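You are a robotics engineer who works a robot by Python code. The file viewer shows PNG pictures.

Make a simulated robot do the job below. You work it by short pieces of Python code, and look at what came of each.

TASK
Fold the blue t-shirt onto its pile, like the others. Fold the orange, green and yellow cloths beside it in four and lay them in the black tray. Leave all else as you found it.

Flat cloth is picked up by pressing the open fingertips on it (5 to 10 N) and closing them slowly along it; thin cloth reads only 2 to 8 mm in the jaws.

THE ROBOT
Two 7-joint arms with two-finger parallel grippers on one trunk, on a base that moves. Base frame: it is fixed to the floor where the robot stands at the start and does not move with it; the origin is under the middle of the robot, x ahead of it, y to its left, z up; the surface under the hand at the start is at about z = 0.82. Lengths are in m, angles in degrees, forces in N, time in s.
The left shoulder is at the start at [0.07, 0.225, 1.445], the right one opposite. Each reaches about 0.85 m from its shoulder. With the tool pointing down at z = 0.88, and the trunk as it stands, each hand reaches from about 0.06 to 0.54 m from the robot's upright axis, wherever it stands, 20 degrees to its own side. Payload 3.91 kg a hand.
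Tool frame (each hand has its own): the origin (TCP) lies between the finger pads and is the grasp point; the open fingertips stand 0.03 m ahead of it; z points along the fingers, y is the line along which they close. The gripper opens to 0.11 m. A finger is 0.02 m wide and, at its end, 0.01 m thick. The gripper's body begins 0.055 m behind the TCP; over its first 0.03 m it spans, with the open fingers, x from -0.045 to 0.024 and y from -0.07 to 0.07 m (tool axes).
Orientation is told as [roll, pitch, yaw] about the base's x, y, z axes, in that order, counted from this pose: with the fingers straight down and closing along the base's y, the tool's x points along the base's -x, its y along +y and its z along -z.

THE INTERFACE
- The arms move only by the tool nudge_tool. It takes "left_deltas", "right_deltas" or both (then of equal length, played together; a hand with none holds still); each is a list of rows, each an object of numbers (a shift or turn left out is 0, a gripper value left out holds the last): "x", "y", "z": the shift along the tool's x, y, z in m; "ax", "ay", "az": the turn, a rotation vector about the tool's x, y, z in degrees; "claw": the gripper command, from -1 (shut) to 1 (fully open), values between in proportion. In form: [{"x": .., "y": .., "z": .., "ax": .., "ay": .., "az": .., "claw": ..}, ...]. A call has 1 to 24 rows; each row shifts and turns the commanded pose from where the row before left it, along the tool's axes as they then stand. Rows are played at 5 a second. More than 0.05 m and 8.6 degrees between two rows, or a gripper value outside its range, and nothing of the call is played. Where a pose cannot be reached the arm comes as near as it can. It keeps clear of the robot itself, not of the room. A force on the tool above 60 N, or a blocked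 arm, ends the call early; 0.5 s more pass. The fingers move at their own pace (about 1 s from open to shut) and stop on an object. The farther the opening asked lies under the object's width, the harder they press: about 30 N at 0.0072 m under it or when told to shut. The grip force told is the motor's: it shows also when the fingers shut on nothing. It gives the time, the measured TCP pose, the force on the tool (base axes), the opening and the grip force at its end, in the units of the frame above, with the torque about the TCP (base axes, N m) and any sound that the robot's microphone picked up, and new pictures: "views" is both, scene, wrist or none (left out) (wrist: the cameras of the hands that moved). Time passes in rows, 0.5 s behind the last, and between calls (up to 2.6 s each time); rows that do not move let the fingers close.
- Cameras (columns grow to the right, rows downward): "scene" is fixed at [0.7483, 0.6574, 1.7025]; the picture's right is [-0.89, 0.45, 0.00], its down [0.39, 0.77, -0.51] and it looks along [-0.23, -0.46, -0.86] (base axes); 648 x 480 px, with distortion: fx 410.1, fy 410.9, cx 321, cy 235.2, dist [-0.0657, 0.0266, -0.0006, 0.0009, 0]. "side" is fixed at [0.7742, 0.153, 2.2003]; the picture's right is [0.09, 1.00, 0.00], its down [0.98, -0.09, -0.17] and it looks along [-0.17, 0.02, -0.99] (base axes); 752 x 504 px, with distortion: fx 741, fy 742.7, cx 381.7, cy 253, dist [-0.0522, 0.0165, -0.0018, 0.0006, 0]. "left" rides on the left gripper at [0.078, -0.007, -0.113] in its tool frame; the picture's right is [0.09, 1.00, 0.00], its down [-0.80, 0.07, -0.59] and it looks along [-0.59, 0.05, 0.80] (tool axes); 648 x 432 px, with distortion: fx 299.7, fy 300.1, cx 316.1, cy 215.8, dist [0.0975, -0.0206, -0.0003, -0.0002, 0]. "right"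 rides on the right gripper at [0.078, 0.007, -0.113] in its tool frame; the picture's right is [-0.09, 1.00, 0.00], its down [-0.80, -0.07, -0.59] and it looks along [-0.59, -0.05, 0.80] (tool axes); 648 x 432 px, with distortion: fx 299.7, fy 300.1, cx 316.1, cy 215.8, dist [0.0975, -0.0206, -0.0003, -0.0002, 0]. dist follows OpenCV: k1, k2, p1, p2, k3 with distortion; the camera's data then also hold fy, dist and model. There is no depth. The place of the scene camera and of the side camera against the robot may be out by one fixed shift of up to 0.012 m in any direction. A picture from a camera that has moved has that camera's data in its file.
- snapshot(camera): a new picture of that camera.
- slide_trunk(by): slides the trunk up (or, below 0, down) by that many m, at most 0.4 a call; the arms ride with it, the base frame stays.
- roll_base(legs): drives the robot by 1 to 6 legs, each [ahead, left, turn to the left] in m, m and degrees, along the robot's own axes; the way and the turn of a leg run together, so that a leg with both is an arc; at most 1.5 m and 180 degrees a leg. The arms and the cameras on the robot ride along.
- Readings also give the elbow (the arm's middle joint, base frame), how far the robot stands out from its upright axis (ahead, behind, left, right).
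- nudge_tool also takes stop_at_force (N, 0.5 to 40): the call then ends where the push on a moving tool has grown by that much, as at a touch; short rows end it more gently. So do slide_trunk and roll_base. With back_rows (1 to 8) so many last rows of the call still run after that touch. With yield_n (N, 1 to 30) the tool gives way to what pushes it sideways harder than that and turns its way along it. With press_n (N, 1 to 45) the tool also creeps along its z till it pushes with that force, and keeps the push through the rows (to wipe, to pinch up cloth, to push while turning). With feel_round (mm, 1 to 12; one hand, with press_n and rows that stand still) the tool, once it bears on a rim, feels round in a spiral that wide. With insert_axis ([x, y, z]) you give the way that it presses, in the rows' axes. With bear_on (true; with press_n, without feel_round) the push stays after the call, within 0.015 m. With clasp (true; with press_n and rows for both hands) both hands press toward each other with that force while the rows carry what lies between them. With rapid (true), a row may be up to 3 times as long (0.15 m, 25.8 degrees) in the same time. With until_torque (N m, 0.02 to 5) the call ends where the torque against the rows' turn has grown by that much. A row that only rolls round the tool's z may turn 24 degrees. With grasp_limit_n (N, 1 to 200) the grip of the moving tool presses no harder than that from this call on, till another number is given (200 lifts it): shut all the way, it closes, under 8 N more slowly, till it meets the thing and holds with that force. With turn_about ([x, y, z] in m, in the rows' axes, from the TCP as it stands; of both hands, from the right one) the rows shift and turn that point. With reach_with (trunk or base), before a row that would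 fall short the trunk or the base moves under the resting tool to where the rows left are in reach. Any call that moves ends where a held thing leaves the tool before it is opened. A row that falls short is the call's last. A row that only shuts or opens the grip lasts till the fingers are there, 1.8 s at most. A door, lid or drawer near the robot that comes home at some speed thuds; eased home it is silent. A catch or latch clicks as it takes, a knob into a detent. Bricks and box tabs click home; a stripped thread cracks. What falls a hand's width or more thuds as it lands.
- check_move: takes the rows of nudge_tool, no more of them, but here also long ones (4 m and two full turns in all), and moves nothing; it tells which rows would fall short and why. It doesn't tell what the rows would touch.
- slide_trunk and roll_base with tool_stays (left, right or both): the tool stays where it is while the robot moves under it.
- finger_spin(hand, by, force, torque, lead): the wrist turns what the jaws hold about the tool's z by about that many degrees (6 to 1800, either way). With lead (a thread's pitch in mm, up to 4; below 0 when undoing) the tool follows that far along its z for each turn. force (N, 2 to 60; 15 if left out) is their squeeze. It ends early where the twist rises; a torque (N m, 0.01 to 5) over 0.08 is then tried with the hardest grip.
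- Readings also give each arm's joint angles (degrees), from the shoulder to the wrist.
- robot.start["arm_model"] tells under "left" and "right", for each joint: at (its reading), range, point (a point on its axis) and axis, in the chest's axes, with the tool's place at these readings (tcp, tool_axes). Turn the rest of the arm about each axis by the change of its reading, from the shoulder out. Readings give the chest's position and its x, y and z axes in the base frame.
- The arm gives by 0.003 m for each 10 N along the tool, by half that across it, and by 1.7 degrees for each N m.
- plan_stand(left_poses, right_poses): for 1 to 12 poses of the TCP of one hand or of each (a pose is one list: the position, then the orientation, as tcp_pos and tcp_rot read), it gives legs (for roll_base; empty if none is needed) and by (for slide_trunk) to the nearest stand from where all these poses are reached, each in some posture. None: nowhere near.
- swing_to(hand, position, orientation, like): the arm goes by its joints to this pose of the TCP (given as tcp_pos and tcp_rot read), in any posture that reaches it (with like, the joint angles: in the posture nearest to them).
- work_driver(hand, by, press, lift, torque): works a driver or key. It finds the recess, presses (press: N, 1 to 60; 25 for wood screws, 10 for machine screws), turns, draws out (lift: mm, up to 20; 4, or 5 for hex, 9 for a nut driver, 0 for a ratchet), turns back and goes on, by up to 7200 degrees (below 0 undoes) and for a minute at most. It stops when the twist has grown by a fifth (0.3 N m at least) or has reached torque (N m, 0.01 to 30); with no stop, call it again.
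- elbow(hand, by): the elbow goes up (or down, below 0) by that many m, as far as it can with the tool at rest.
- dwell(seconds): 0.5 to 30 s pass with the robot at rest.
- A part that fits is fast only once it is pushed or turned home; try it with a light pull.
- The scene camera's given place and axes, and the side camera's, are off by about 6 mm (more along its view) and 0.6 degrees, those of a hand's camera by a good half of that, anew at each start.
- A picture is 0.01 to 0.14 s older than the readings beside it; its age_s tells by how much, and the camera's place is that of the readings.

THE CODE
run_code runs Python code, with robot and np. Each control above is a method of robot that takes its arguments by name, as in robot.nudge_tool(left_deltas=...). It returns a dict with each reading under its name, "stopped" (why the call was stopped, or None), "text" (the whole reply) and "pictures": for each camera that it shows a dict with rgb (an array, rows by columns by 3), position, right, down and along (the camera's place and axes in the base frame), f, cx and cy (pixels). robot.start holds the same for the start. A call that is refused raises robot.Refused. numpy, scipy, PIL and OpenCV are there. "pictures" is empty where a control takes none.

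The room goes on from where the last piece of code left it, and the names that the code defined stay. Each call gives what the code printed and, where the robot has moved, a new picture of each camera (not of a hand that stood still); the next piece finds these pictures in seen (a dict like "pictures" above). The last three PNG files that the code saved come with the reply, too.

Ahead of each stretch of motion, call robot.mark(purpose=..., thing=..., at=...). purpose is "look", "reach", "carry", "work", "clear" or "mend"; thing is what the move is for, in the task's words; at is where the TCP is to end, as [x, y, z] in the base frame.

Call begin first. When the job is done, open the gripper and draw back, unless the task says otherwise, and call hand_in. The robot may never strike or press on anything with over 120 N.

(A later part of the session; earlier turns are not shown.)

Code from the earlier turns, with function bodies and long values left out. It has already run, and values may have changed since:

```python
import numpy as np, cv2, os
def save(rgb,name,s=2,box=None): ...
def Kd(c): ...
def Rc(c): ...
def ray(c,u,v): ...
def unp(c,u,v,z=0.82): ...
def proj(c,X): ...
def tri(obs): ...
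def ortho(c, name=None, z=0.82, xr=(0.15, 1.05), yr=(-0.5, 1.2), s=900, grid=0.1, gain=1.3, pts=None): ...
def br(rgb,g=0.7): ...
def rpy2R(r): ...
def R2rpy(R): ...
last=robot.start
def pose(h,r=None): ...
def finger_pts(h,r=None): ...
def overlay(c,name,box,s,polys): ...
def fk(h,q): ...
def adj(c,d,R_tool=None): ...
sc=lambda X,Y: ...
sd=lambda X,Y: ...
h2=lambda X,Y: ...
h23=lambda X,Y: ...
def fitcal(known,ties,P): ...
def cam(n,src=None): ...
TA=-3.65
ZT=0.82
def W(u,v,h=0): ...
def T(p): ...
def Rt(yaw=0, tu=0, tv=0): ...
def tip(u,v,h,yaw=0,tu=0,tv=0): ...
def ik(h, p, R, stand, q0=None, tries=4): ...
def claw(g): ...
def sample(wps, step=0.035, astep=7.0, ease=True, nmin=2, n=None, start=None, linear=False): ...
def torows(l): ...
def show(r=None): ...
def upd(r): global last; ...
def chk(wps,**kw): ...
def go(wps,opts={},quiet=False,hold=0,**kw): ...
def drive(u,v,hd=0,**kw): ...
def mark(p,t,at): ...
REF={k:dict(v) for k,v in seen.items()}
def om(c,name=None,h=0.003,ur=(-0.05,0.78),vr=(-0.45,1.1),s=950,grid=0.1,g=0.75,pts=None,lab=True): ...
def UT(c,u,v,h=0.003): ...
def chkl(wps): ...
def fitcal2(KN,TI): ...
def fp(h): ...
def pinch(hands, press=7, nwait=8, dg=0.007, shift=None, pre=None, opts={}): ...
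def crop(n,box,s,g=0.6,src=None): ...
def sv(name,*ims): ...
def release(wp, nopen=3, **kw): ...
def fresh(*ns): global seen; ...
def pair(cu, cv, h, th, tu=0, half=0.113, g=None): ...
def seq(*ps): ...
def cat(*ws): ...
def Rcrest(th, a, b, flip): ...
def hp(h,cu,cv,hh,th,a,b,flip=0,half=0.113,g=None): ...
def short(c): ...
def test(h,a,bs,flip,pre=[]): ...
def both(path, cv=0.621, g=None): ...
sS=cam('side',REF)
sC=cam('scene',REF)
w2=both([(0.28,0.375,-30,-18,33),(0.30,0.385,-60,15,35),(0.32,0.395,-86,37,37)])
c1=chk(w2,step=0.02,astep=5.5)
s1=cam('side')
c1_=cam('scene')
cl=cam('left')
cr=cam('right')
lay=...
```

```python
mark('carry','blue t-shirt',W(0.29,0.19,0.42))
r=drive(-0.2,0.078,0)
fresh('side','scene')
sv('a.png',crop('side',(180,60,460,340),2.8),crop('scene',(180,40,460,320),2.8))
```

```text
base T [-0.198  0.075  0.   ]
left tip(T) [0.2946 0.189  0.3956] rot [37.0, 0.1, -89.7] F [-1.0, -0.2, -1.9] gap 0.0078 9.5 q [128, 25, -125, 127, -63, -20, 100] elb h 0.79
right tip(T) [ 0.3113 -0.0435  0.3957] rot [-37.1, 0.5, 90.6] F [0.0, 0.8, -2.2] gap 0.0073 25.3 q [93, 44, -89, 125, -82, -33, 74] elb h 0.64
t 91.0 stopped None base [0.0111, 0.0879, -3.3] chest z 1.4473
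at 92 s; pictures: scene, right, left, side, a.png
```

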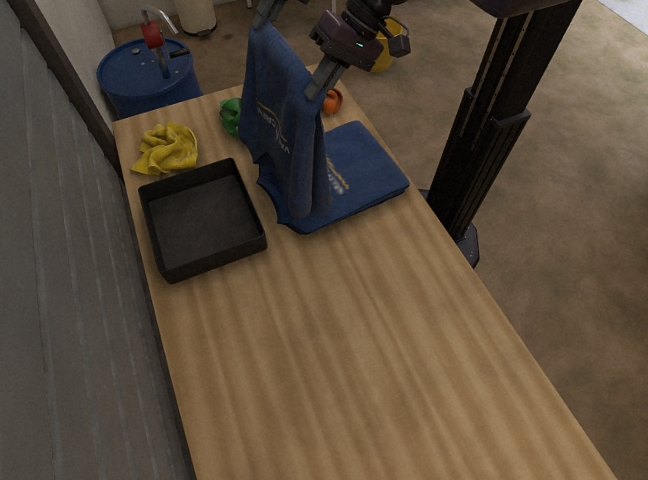

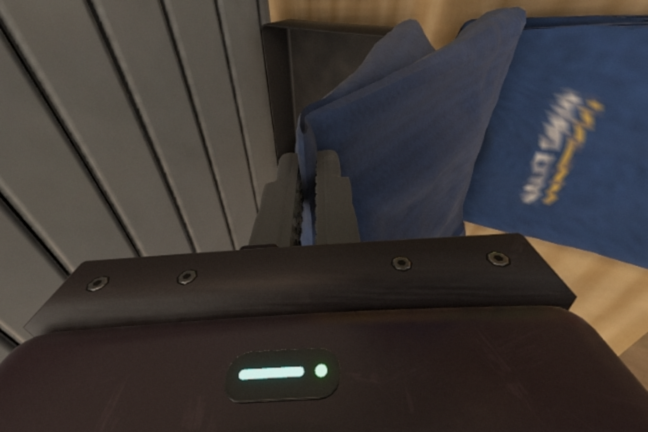

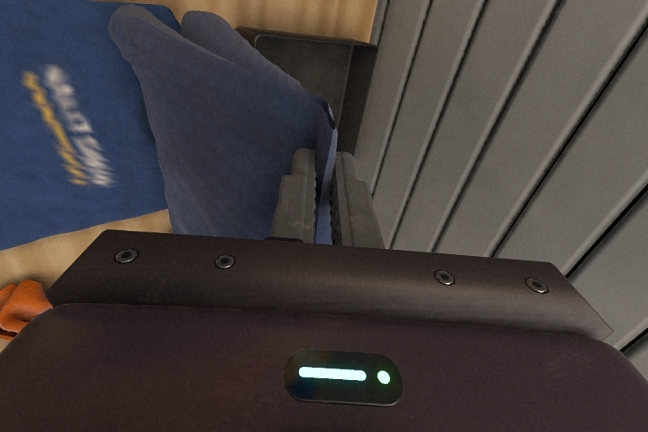

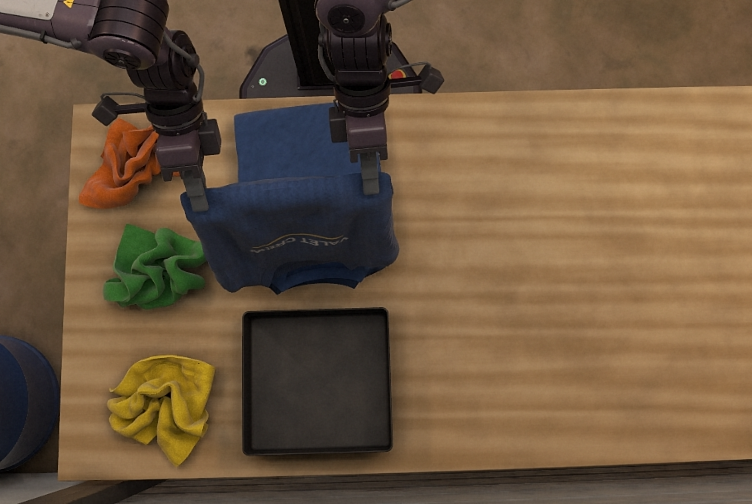

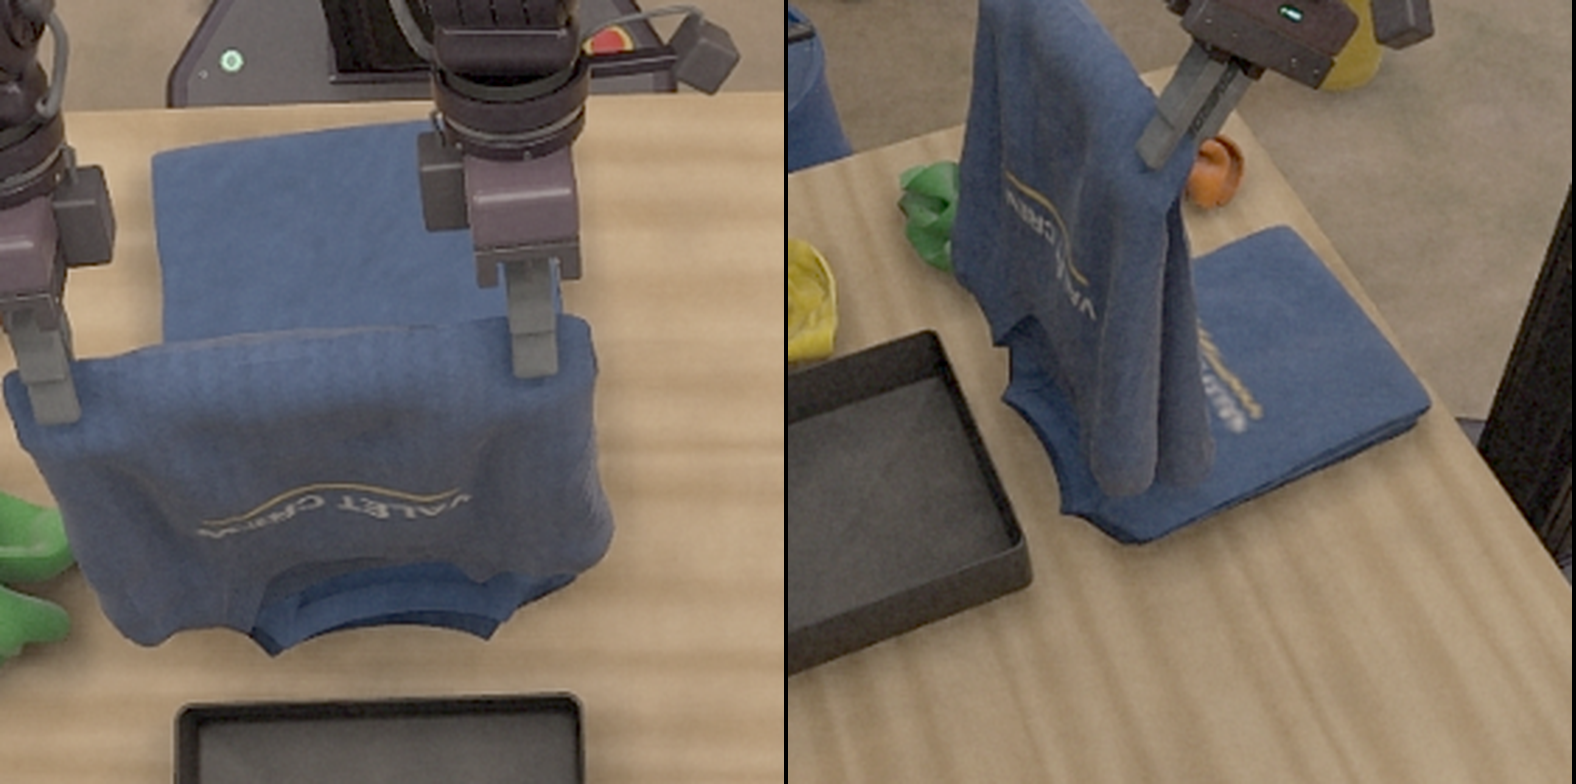

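```python
va=lambda u:0.059+(u-0.033)*0.068
def lp(pts): return both([(u,h,-86,b,b,va(u)) for u,h,b in pts])
wA=lp([(0.36,0.403,37),(0.402,0.395,37),(0.387,0.352,36),(0.35,0.322,35),(0.29,0.275,34)])
wB=lp([(0.195,0.19,35),(0.115,0.11,40),(0.073,0.063,47),(0.057,0.042,52)])
wC=lp([(0.052,0.048,52),(0.01,0.075,52),(-0.01,0.12,45)])
c=chkl(cat(wA,wB,wC));c1=chk(wA,step=0.016)
if 'every row' in c['text'] and 'every row' in c1['text']:
    mark('carry','blue t-shirt',wB['left'][-1][0])
    r=go(wA,step=0.016)
    fresh('side','scene')
    sv('a.png',crop('side',(180,80,460,360),2.8),crop('scene',(180,40,460,320),2.8))
```

```text
every row is in reach
rows 19 every row is in reach
rows 19
left tip(T) [0.2822 0.1899 0.2751] rot [34.2, 0.2, -89.6] F [-0.7, 0.0, -0.7] gap 0.0078 9.9 q [105, 26, -127, 120, -60, -37, 94] elb h 0.69
right tip(T) [ 0.2984 -0.0392  0.2749] rot [-34.3, -0.2, 90.5] F [0.5, -1.0, -1.1] gap 0.0073 25.1 q [87, 42, -108, 119, -60, -43, 65] elb h 0.61
t 97.1 stopped None base [0.0111, 0.0876, -3.3] chest z 1.4473
["left joints allow a turn about the tool's z of: [280.0, -90.0]", "right joints allow a turn about the tool's z of: [120.0, -260.0]"]
at 97 s; pictures: scene, right, left, side, a.png
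```

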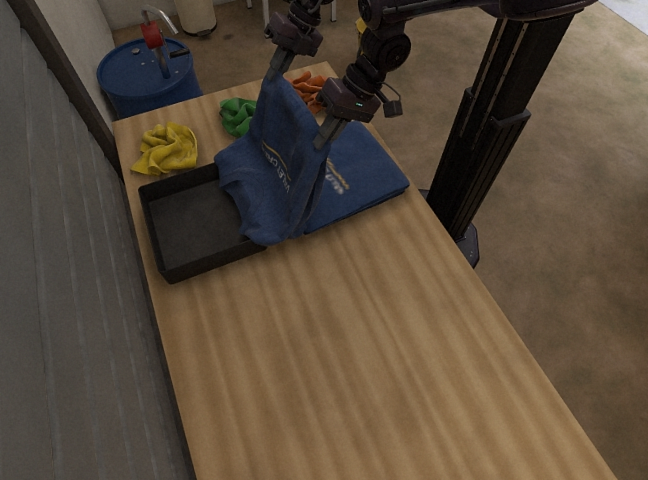

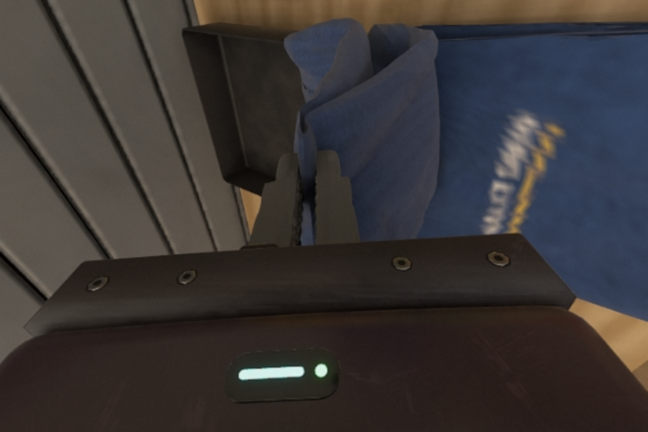

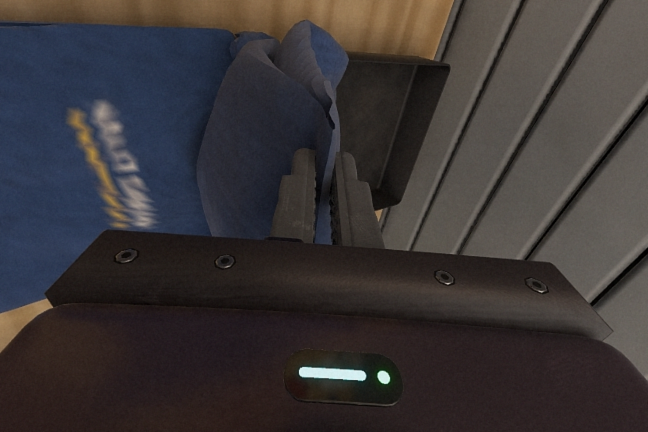

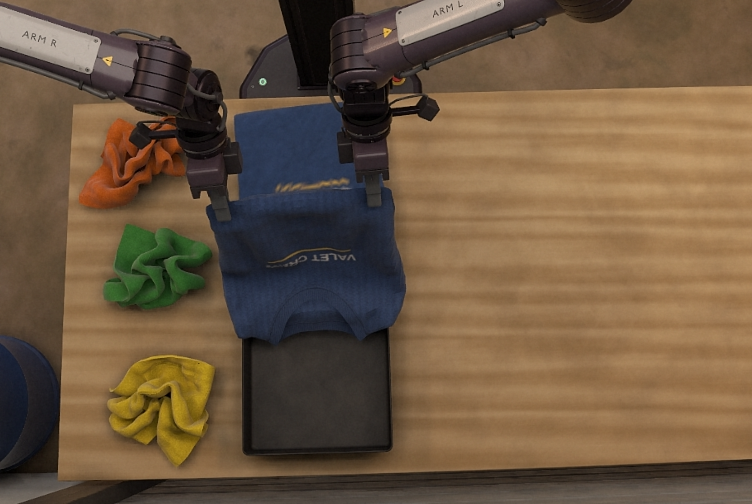

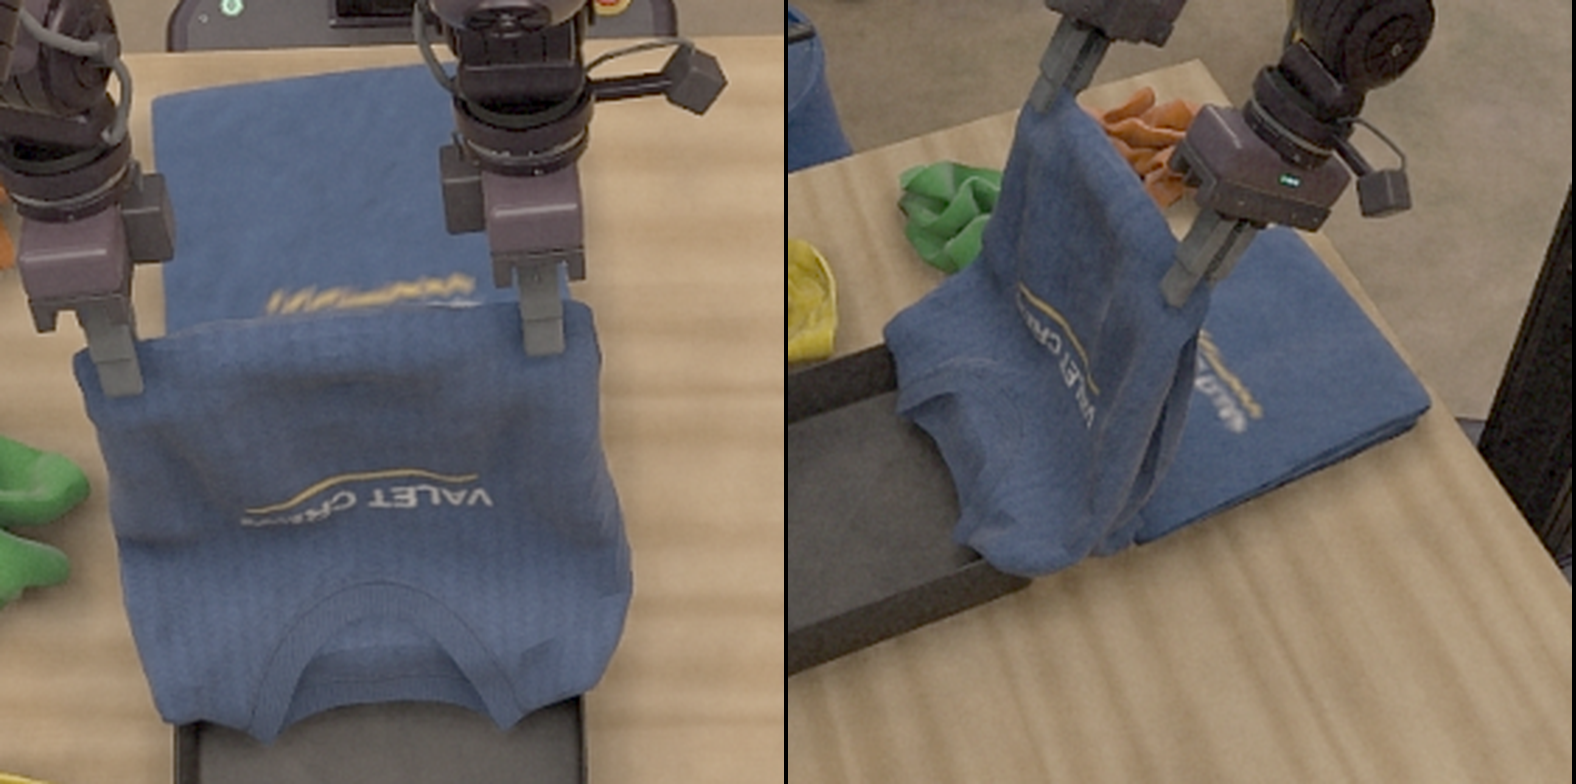

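```python
r=go(wB,step=0.016)
fresh('side','scene','left','right')
om(cam('side'),'a.png',h=0.03,vr=(-0.2,0.35),ur=(-0.08,0.75),s=1100,grid=0.05)
sv('b.png',crop('scene',(220,80,450,280),5))
```

```text
rows 23
left tip(T) [0.0487 0.1754 0.0423] rot [51.7, -0.2, -89.8] F [0.7, -0.4, -0.8] gap 0.0078 9.4 q [43, 7, -140, 92, -59, -100, 111] elb h 0.4
right tip(T) [ 0.064  -0.0552  0.0436] rot [-51.5, -0.1, 90.3] F [2.1, 1.0, -1.1] gap 0.0073 25.1 q [18, 32, -124, 90, 84, -42, -42] elb h 0.37
t 103.3 stopped None base [0.0111, 0.0876, -3.3] chest z 1.4465
["left joints allow a turn about the tool's z of: [70.0, -80.0]", "right joints allow a turn about the tool's z of: [230.0, -130.0]"]
at 106 s; pictures: scene, right, left, side, a.png, b.png
```

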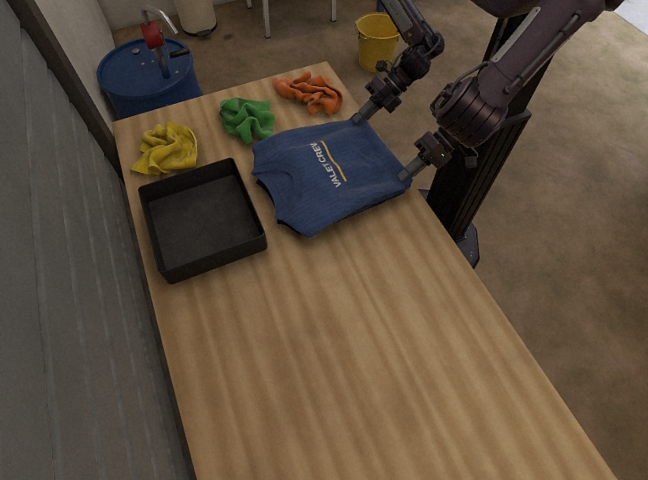

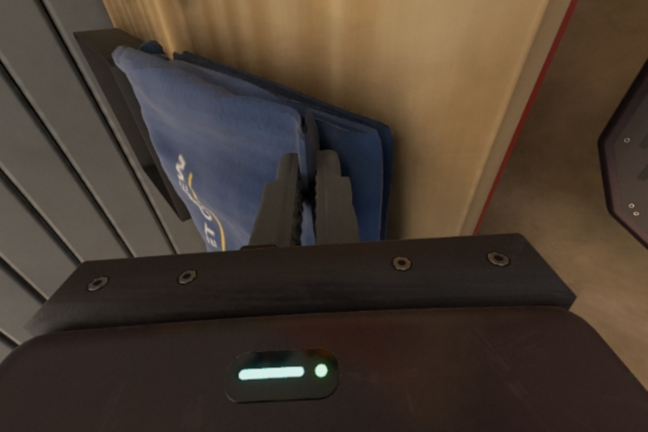

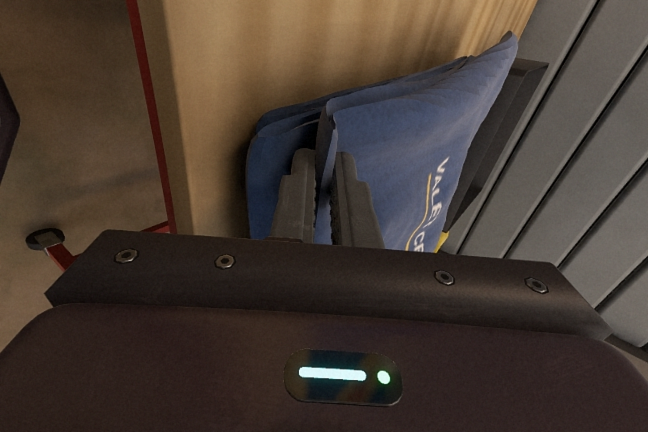

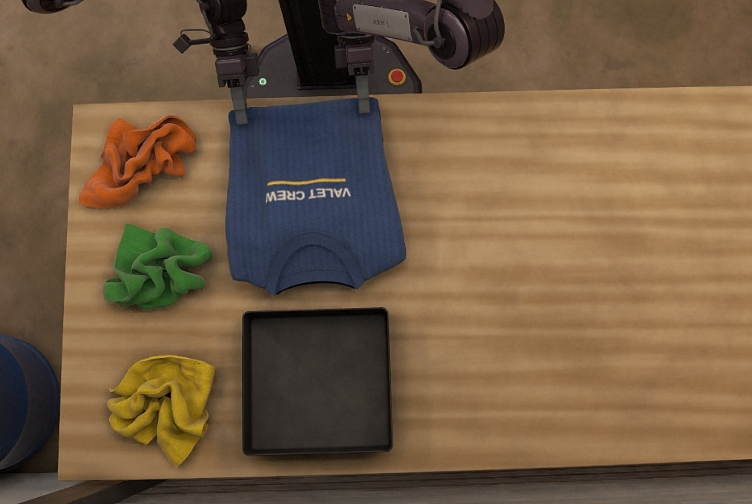

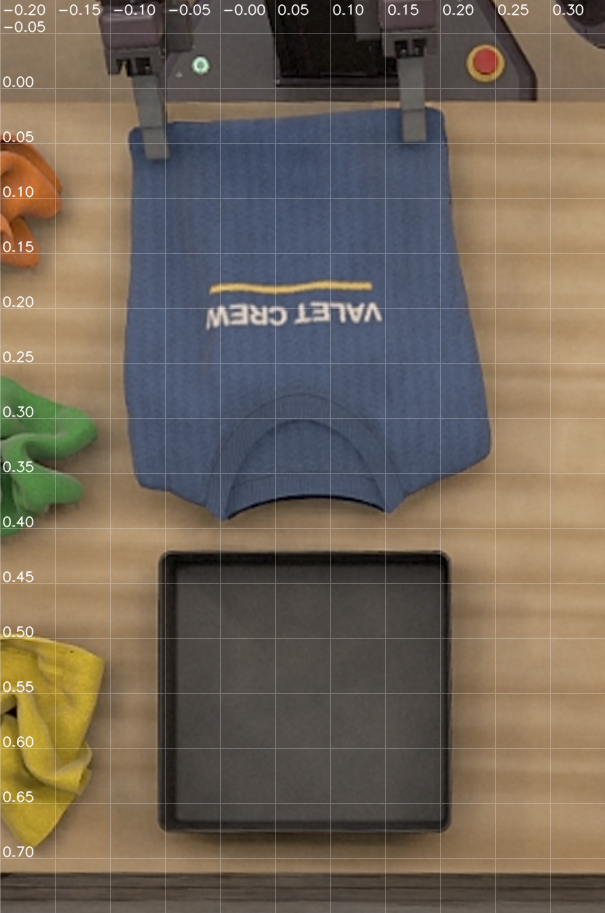

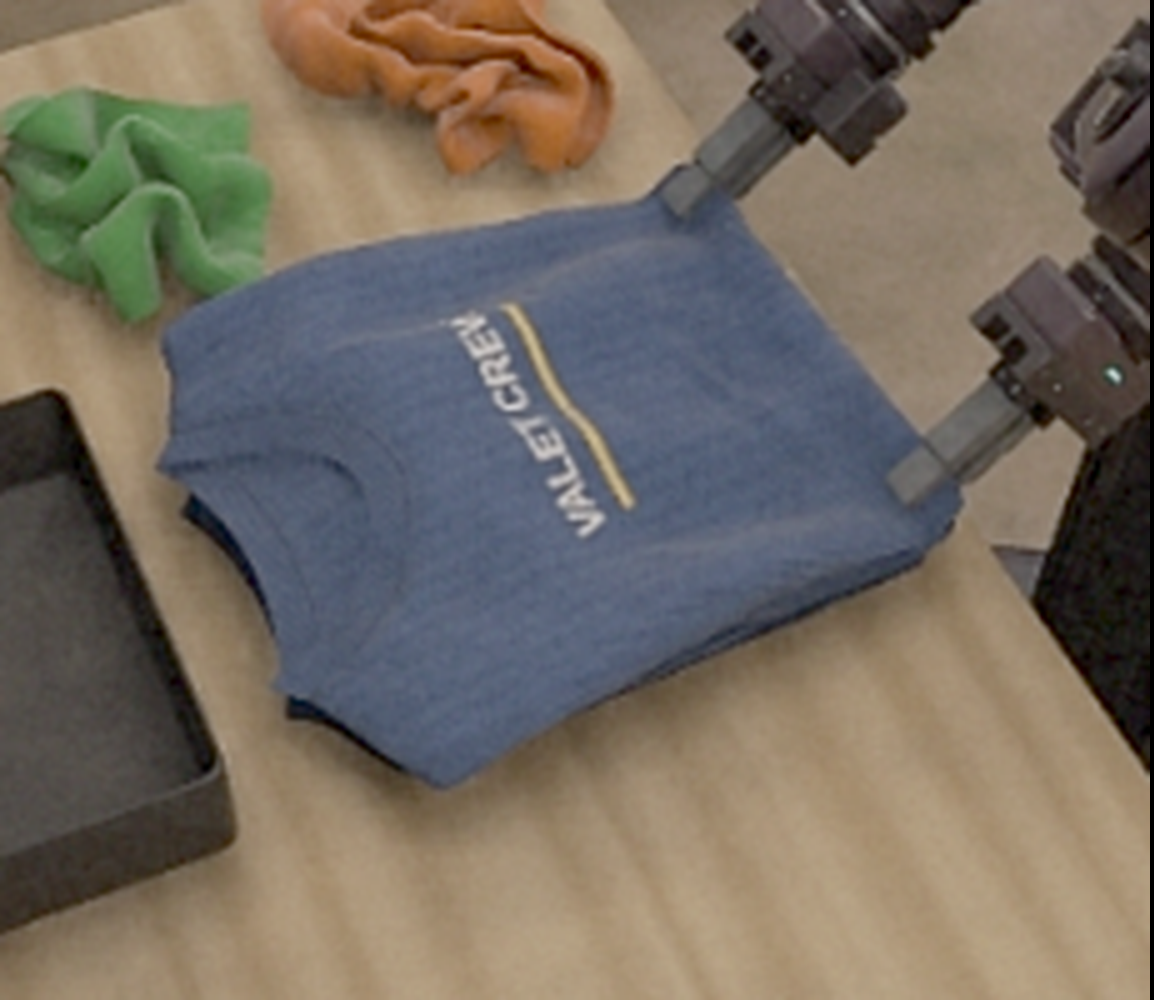

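```python
def lpg(pts): 
    ws=[both([(u,h,-86,b,b,va(u))],g=g) for u,h,b,g in pts];return cat(*ws)
wC=lpg([(0.055,0.047,52,0.028),(0.015,0.060,52,0.032),(-0.005,0.09,48,0.04),(0.0,0.12,42,0.05)])
c=chkl(wC)
if 'every row' in c['text']:
    mark('clear','blue t-shirt',wC['left'][-1][0])
    r=release(wC,nopen=2,step=0.018)
    fresh('side','scene','left','right')
    a=om(cam('side'),h=0.04,vr=(-0.2,0.35),ur=(-0.05,0.45),s=1400,grid=0.05);b=om(cam('side',REF),h=0.022,vr=(-0.2,0.35),ur=(-0.05,0.45),s=1400,grid=0.05)
    sv('a.png',a,b)
    sv('b.png',crop('scene',(220,80,450,280),5))
```

```text
every row is in reach
left tip(T) [-0.0082  0.1717  0.1201] rot [42.5, 0.1, -89.7] F [-0.4, -0.3, -3.1] gap 0.0482 0.0 q [36, 24, -122, 115, -61, -109, 94] elb h 0.4
right tip(T) [ 0.008 -0.058  0.119] rot [-42.3, 0.2, 90.4] F [1.1, 0.5, -1.1] gap 0.0507 0.0 q [-10, 46, -95, 117, 78, -32, -69] elb h 0.41
t 109.2 stopped None base [0.0111, 0.0876, -3.3] chest z 1.4473
at 109 s; pictures: scene, right, left, side, a.png, b.png
```

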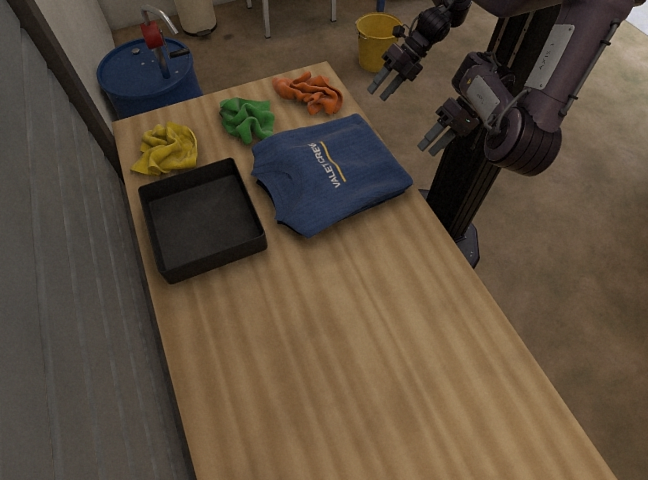

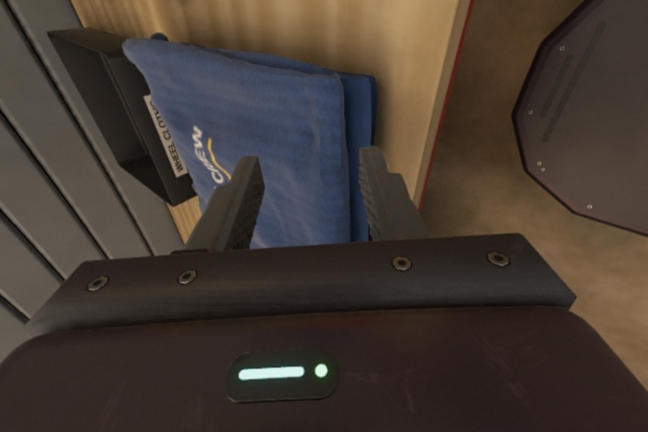

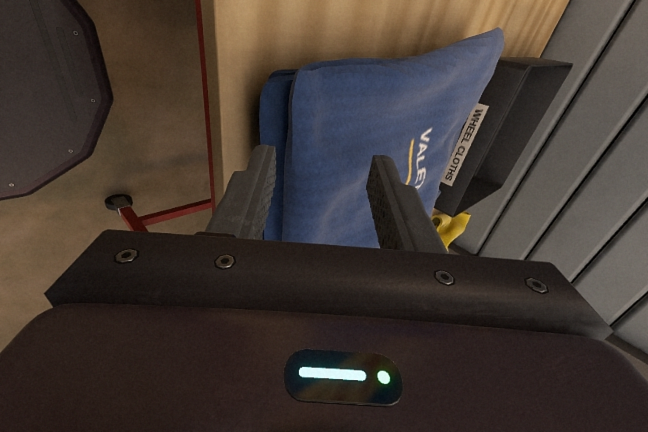

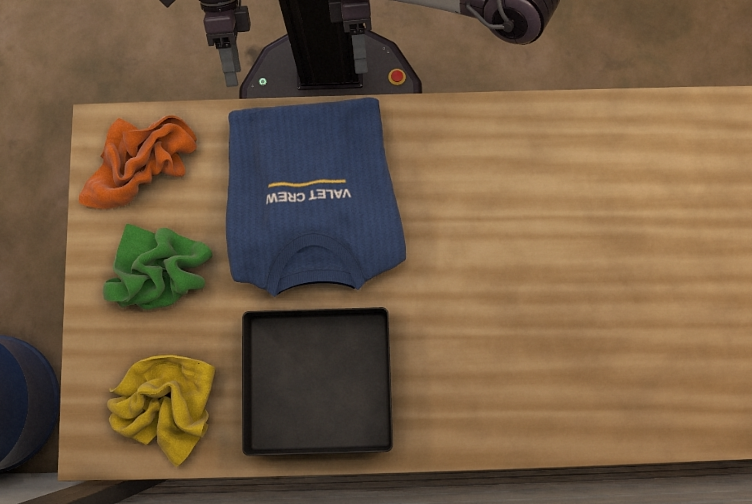

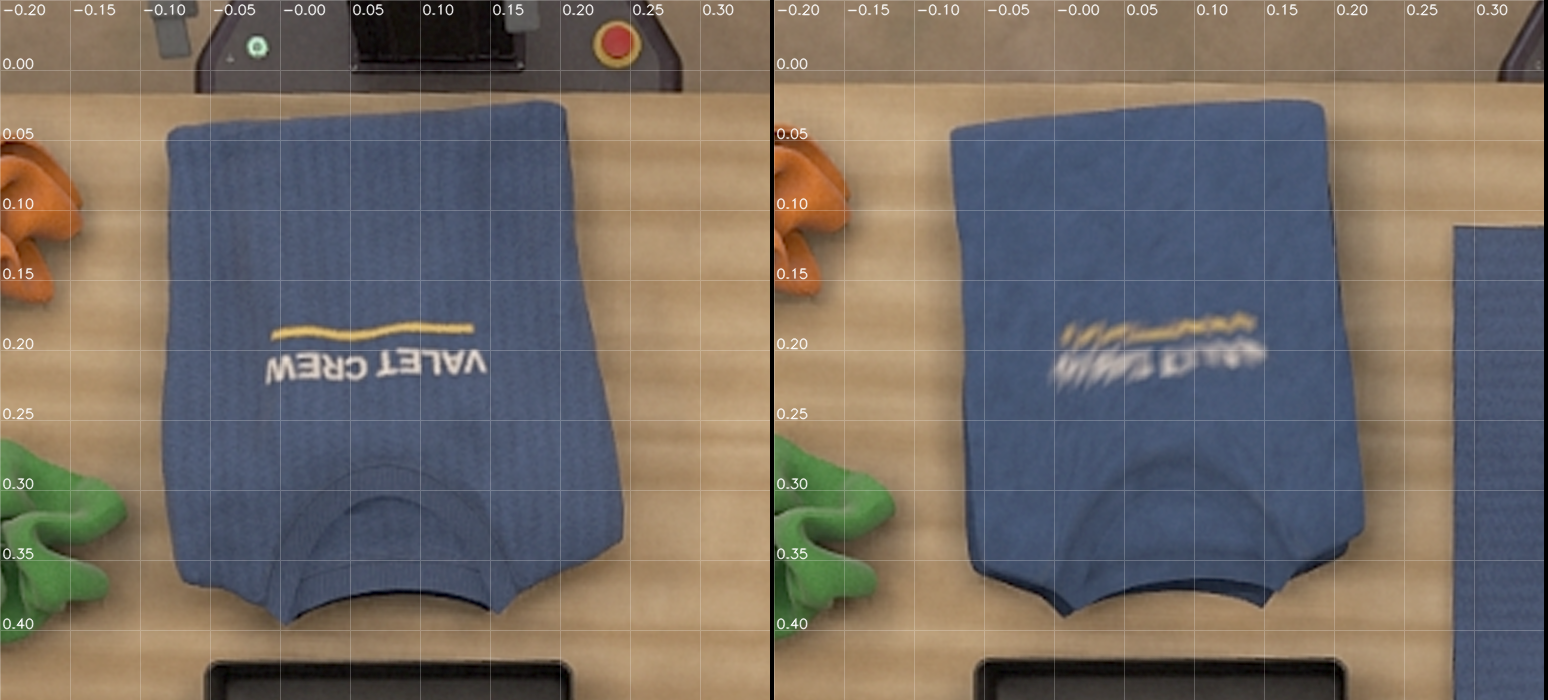

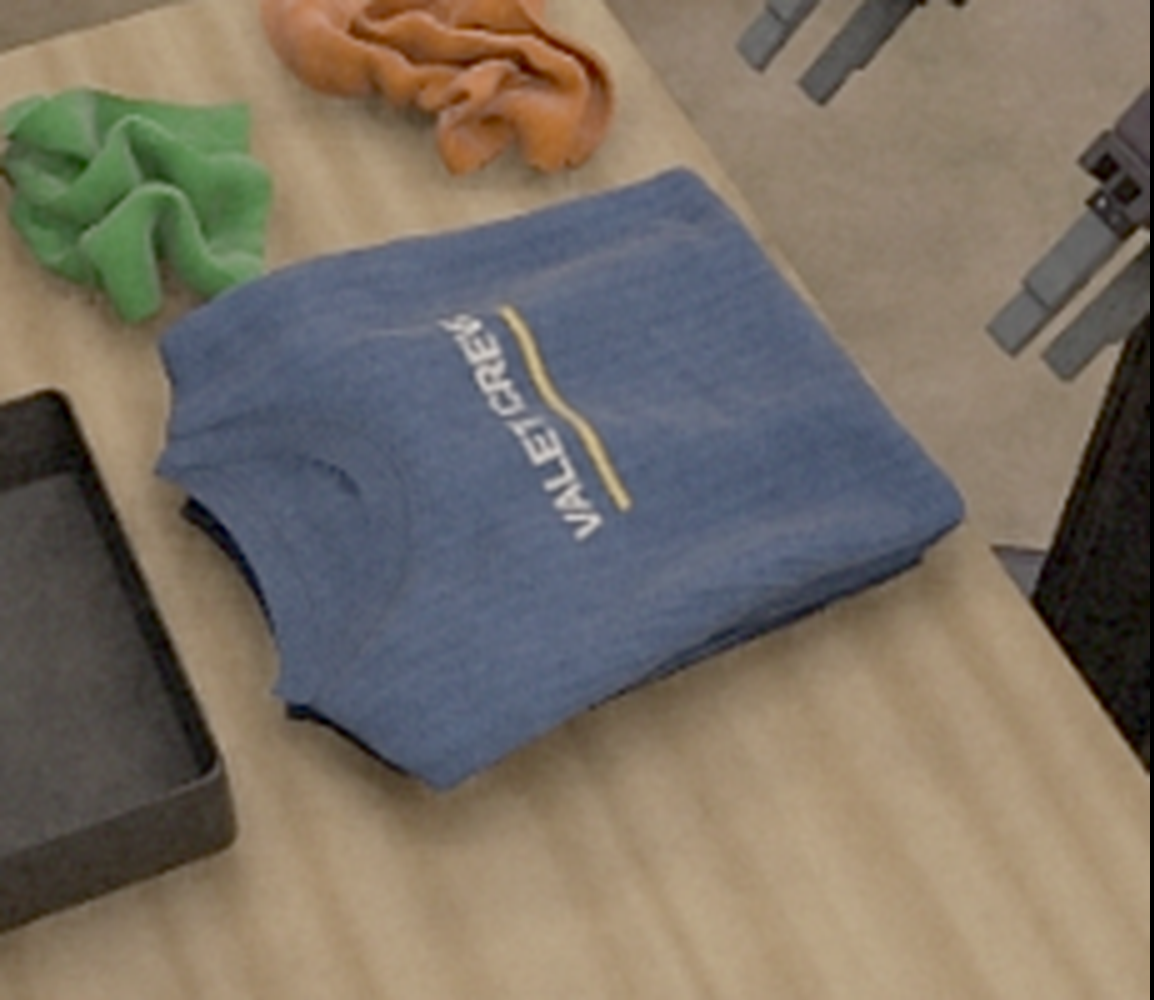

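```python
s1=cam('side');c1_=cam('scene');cl=cam('left');cr=cam('right')
for n,ob in dict(shR=[(s1,232,279),(c1_,252,148),(cr,123,42)],shL=[(s1,406,259),(c1_,308,237),(cl,502,29)],barR=[(s1,268,185),(c1_,321,141)],barL=[(s1,345,181),(c1_,345,181),(cl,415,140)],tipR=[(s1,274,295),(c1_,251,174)],tipL=[(s1,357,288),(c1_,274.5,218)]).items():
    X,e=tri(ob);print(n,T(X).round(3),np.round(e,4))
def avg(n,k=6):
    # mean of several still pictures: less grain
    cs=[robot.snapshot(camera=n)['pictures'][n] for i in range(k)]
    c=dict(cs[-1]);c['rgb']=np.mean([x['rgb'].astype(float) for x in cs],0).round().astype(np.uint8);seen[n]=c
avg('side');avg('scene')
sv('a.png',crop('side',(70,105,210,220),6.5,0.8),crop('scene',(265,60,355,125),7,0.8))
sv('b.png',crop('side',(95,212,225,320),6.5,0.8),crop('scene',(210,88,285,152),9,0.8))
sv('c.png',crop('side',(98,345,225,475),6.2,0.8),crop('scene',(122,112,208,185),8.5,0.8))
```

```text
shR [ 0.366 -0.068  0.058] [0.0014 0.0032 0.0025]
shL [0.336 0.244 0.052] [0.0014 0.0022 0.0027]
barR [ 0.195 -0.002  0.07 ] [0.0015 0.0015]
barL [0.192 0.139 0.066] [0.0008 0.0026 0.0021]
tipR [0.394 0.004 0.039] [0.0004 0.0004]
tipL [0.386 0.155 0.036] [0.0002 0.0002]
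at 109 s; pictures: a.png, b.png, c.png
```

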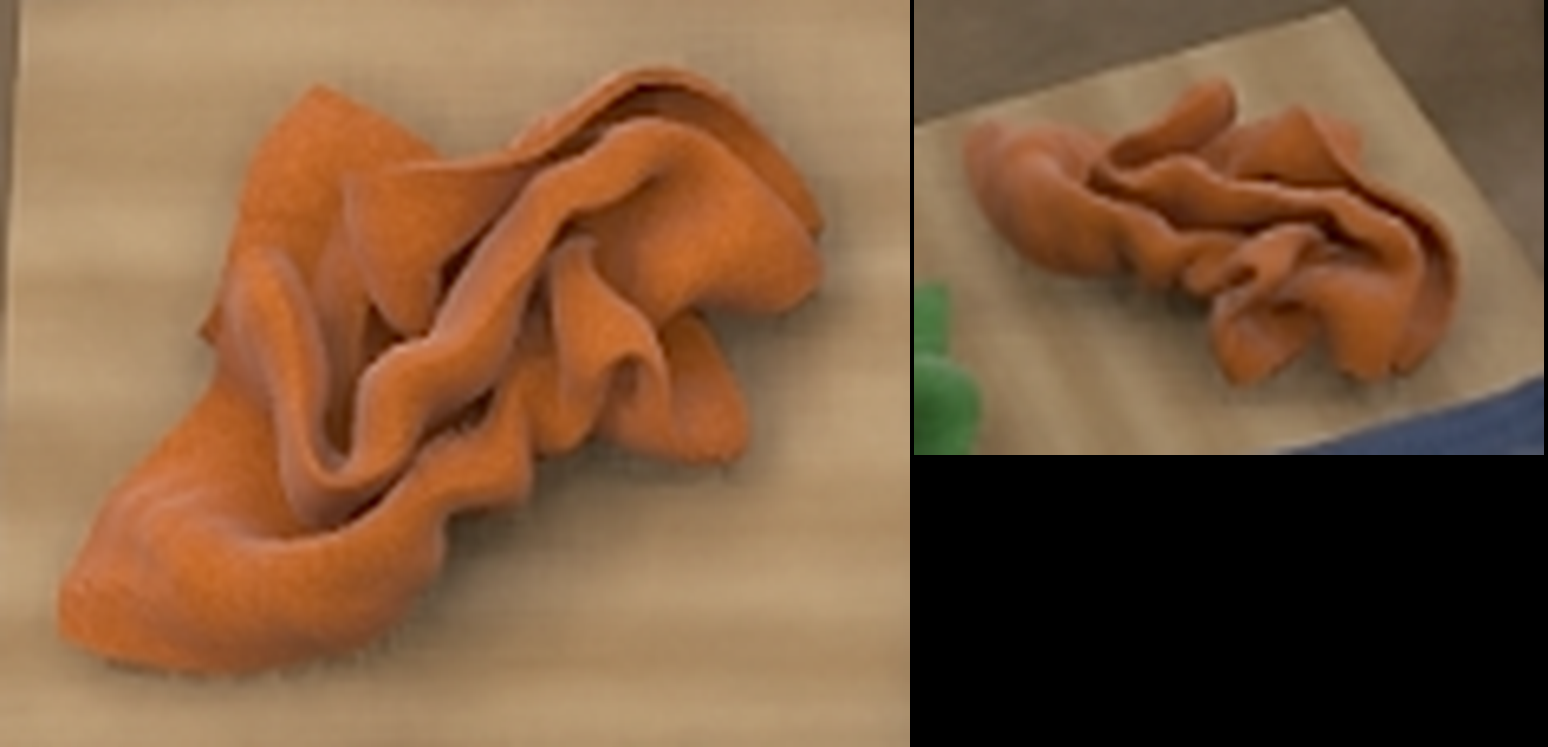

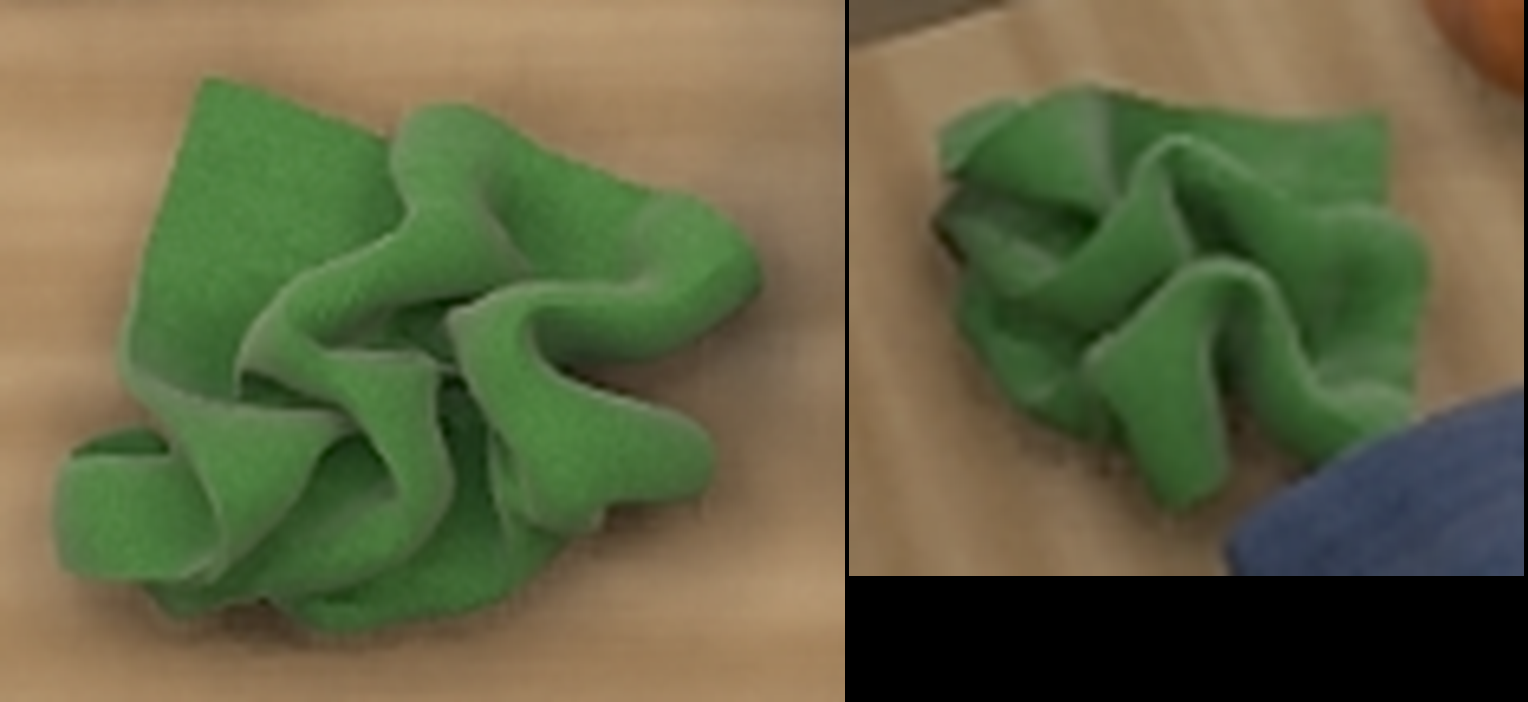

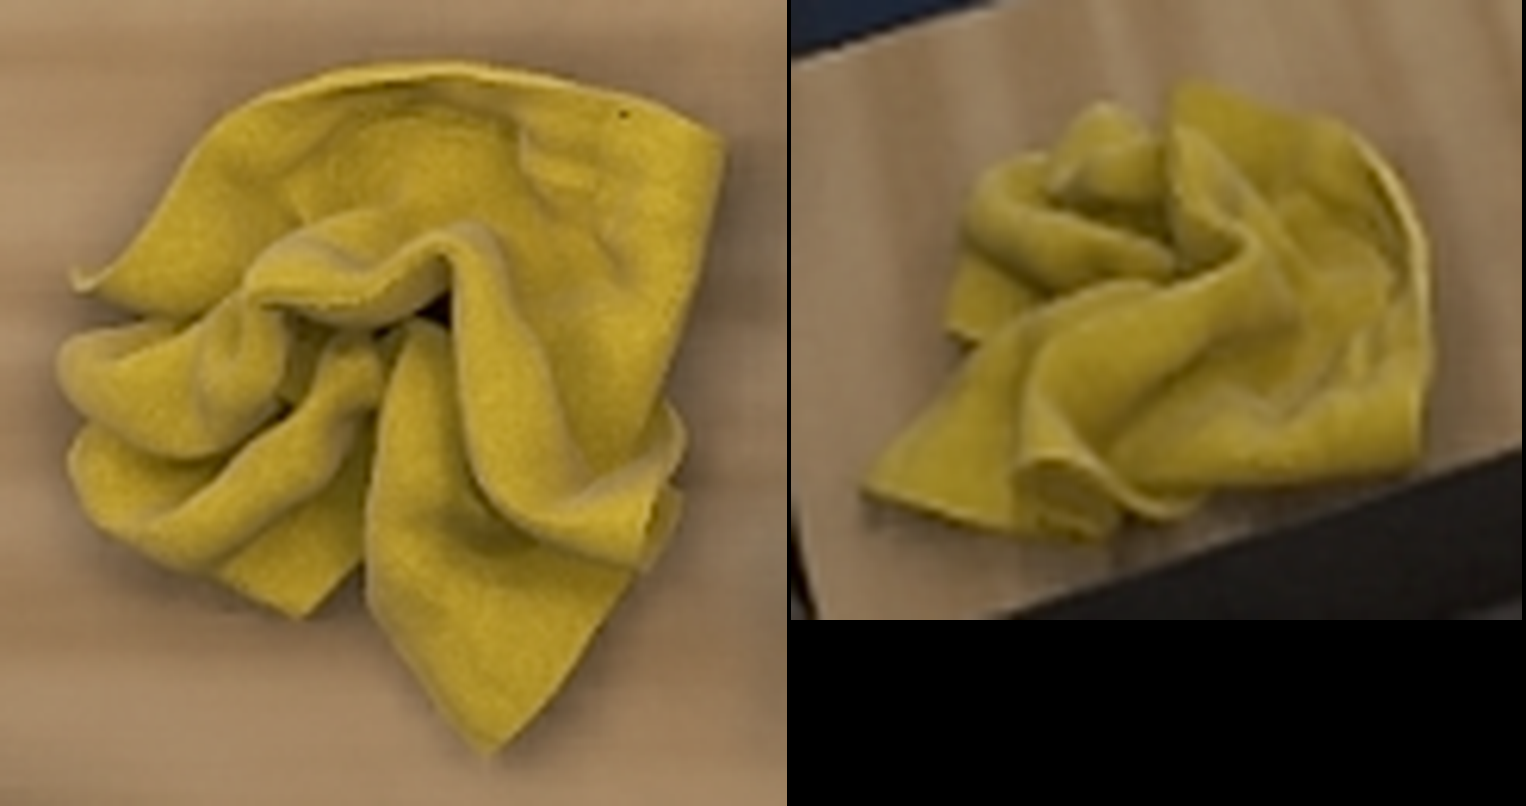

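```python
wp={'right':[(*tip(0.04,-0.16,0.135,55,22),0.05),(*tip(0.085,-0.275,0.125,0,0),0.045)],
    'left':[(*tip(0.04,0.27,0.14,-65,25),0.05),(*tip(0.14,0.37,0.14,-40,5),0.045)]}
c=chk(wp)
if 'every row' in c['text']:
    mark('reach','orange cloth',wp['right'][-1][0])
    r=go(wp)
    avg('right',3)
    sv('a.png',crop('right',(100,0,540,250),3.4,0.8))
```

```text
rows 17 left hand would fall short: row 6, 7, 8, 9, 10, 11, 12 (row 6: joint 3 at its end (1 is at the shoulder); short by 0.006 m and 1.0 degrees; another posture of the arm reaches the last pose; with reach_with the robot looks for a place from which the rows are in reach)
at 109 s; pictures: scene, side
```

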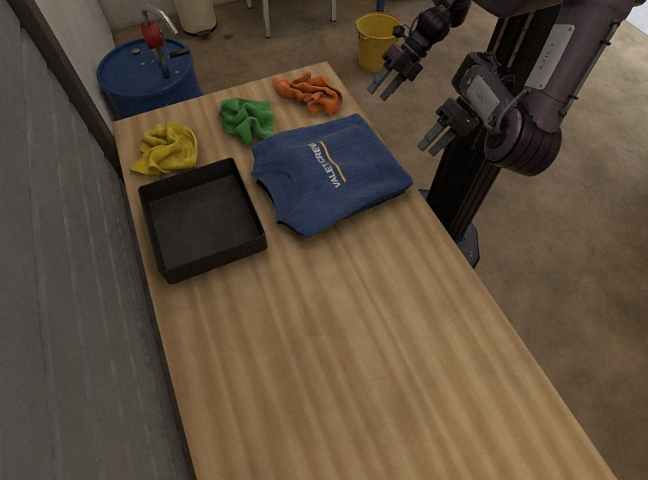

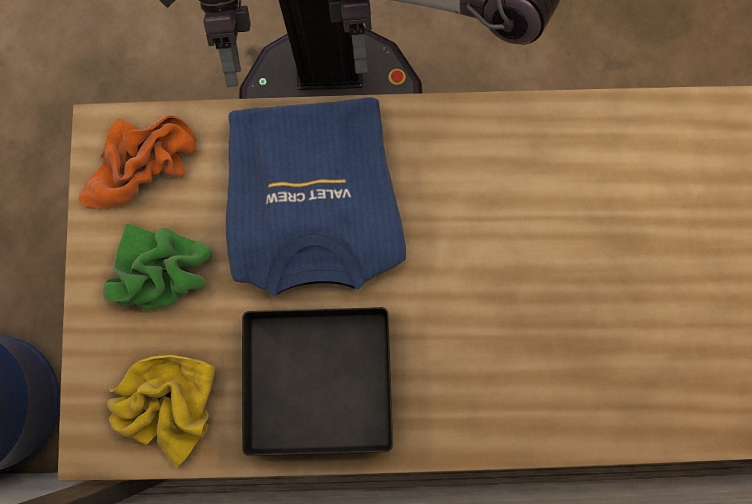

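```python
def stand():
    x,y,th=last['robot x, y, heading'];t=T([x,y,ZT]);return (t[0],t[1],th-TA,last['chest position'][2])
def fkW(h,q):
    p,R,pts=fk(h,q);A=np.array(last['chest axes']).T;o=np.array(last['chest position'])
    return A@p+o,A@R,pts@A.T+o
def swingsim(h,p,R,q0=None):
    e,q,el=ik(h,p,R,stand(),q0=q0 or [0,10,0,85,0,-85,0]);qa=np.array(last[h+'_joint angles']);print('ik',round(e,1),q.round(0))
    for s_ in np.linspace(0,1,9):
        a,b,pts=fkW(h,qa+(q-qa)*s_);print(T(a+b[:,2]*0.03).round(3),'elbow',T(pts[3]).round(2))
    return q
q=swingsim('left',*tip(0.14,0.37,0.15,-40,5))
for w in([tip(0.1,0.2,0.15,-85,35),tip(0.2,0.3,0.15,-60,10),tip(0.2,0.37,0.14,-40,5)],[tip(0.1,0.2,0.15,-70,10),tip(0.2,0.3,0.15,-40,0),tip(0.2,0.37,0.14,-30,0)]):
    c=chk({'left':w})
```

```text
ik 0.0 [-21. -12.  22. 120. -21. -93. -44.]
[-0.012  0.172  0.121] elbow [0.02 0.41 0.4 ]
[0.014 0.085 0.156] elbow [0.   0.38 0.37]
[0.053 0.026 0.201] elbow [-0.02  0.36  0.36]
[0.105 0.003 0.242] elbow [-0.05  0.34  0.34]
[0.161 0.018 0.267] elbow [-0.08  0.32  0.33]
[0.208 0.071 0.268] elbow [-0.11  0.3   0.33]
[0.229 0.156 0.243] elbow [-0.15  0.28  0.33]
[0.207 0.26  0.198] elbow [-0.18  0.26  0.33]
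[0.132 0.37  0.15 ] elbow [-0.22  0.24  0.34]
rows 13 every row is in reach
rows 14 every row is in reach
at 109 s; pictures: scene, side
```

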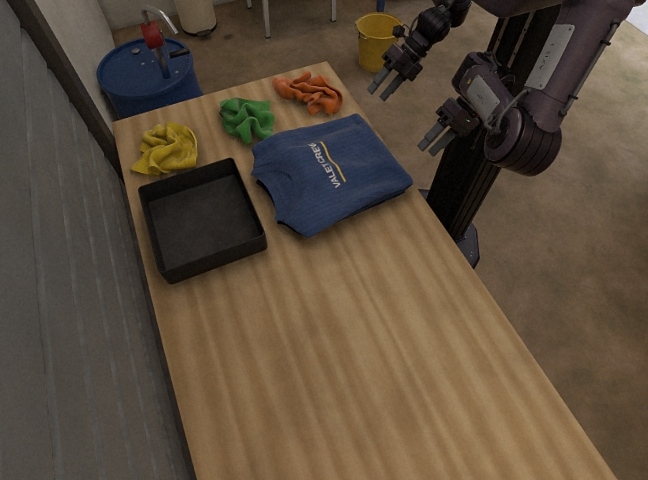

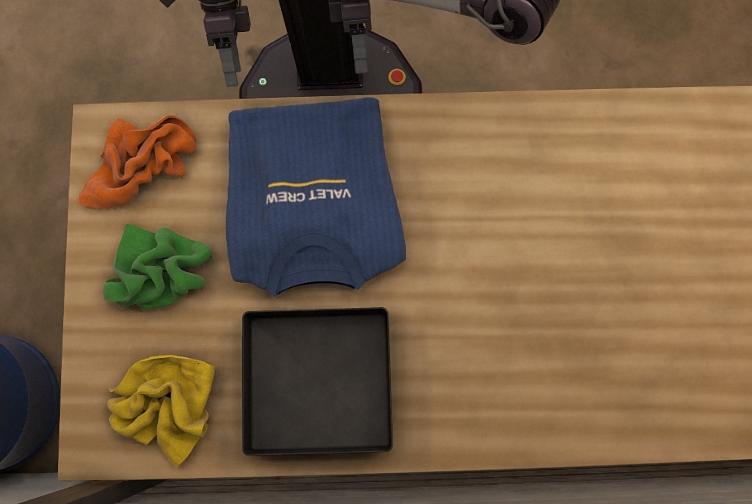

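```python
wp={'right':[(*tip(0.03,-0.13,0.135,65,28),0.05),(*tip(0.06,-0.21,0.135,30,10),0.05),(*tip(0.085,-0.275,0.125,0,0),0.045)],
    'left':[(*tip(0.1,0.2,0.15,-72,12),0.05),(*tip(0.2,0.3,0.15,-45,0),0.05),(*tip(0.2,0.37,0.14,-35,0),0.045)]}
c=chk(wp)
if 'every row' in c['text']:
    mark('reach','orange cloth',wp['right'][-1][0])
    r=go(wp)
    avg('right',3)
    sv('a.png',crop('right',(100,0,540,250),3.4,0.8))
```

```text
rows 17 every row is in reach
rows 17
left tip(T) [0.1999 0.371  0.1382] rot [0.0, 0.5, -38.6] F [0.6, 0.6, 0.0] gap 0.0454 0.1 q [52, 61, -79, 100, -70, -21, 88] elb h 0.53
right tip(T) [ 0.0848 -0.2758  0.1252] rot [0.0, 0.1, -3.8] F [-0.2, 1.2, -1.4] gap 0.0459 0.1 q [1, 80, -40, 116, -58, -26, 112] elb h 0.56
t 112.9 stopped None base [0.0111, 0.0876, -3.3] chest z 1.4464
["left joints allow a turn about the tool's z of: [270.0, -90.0]", "right joints allow a turn about the tool's z of: [60.0, -280.0]"]
at 113 s; pictures: scene, right, left, side, a.png
```

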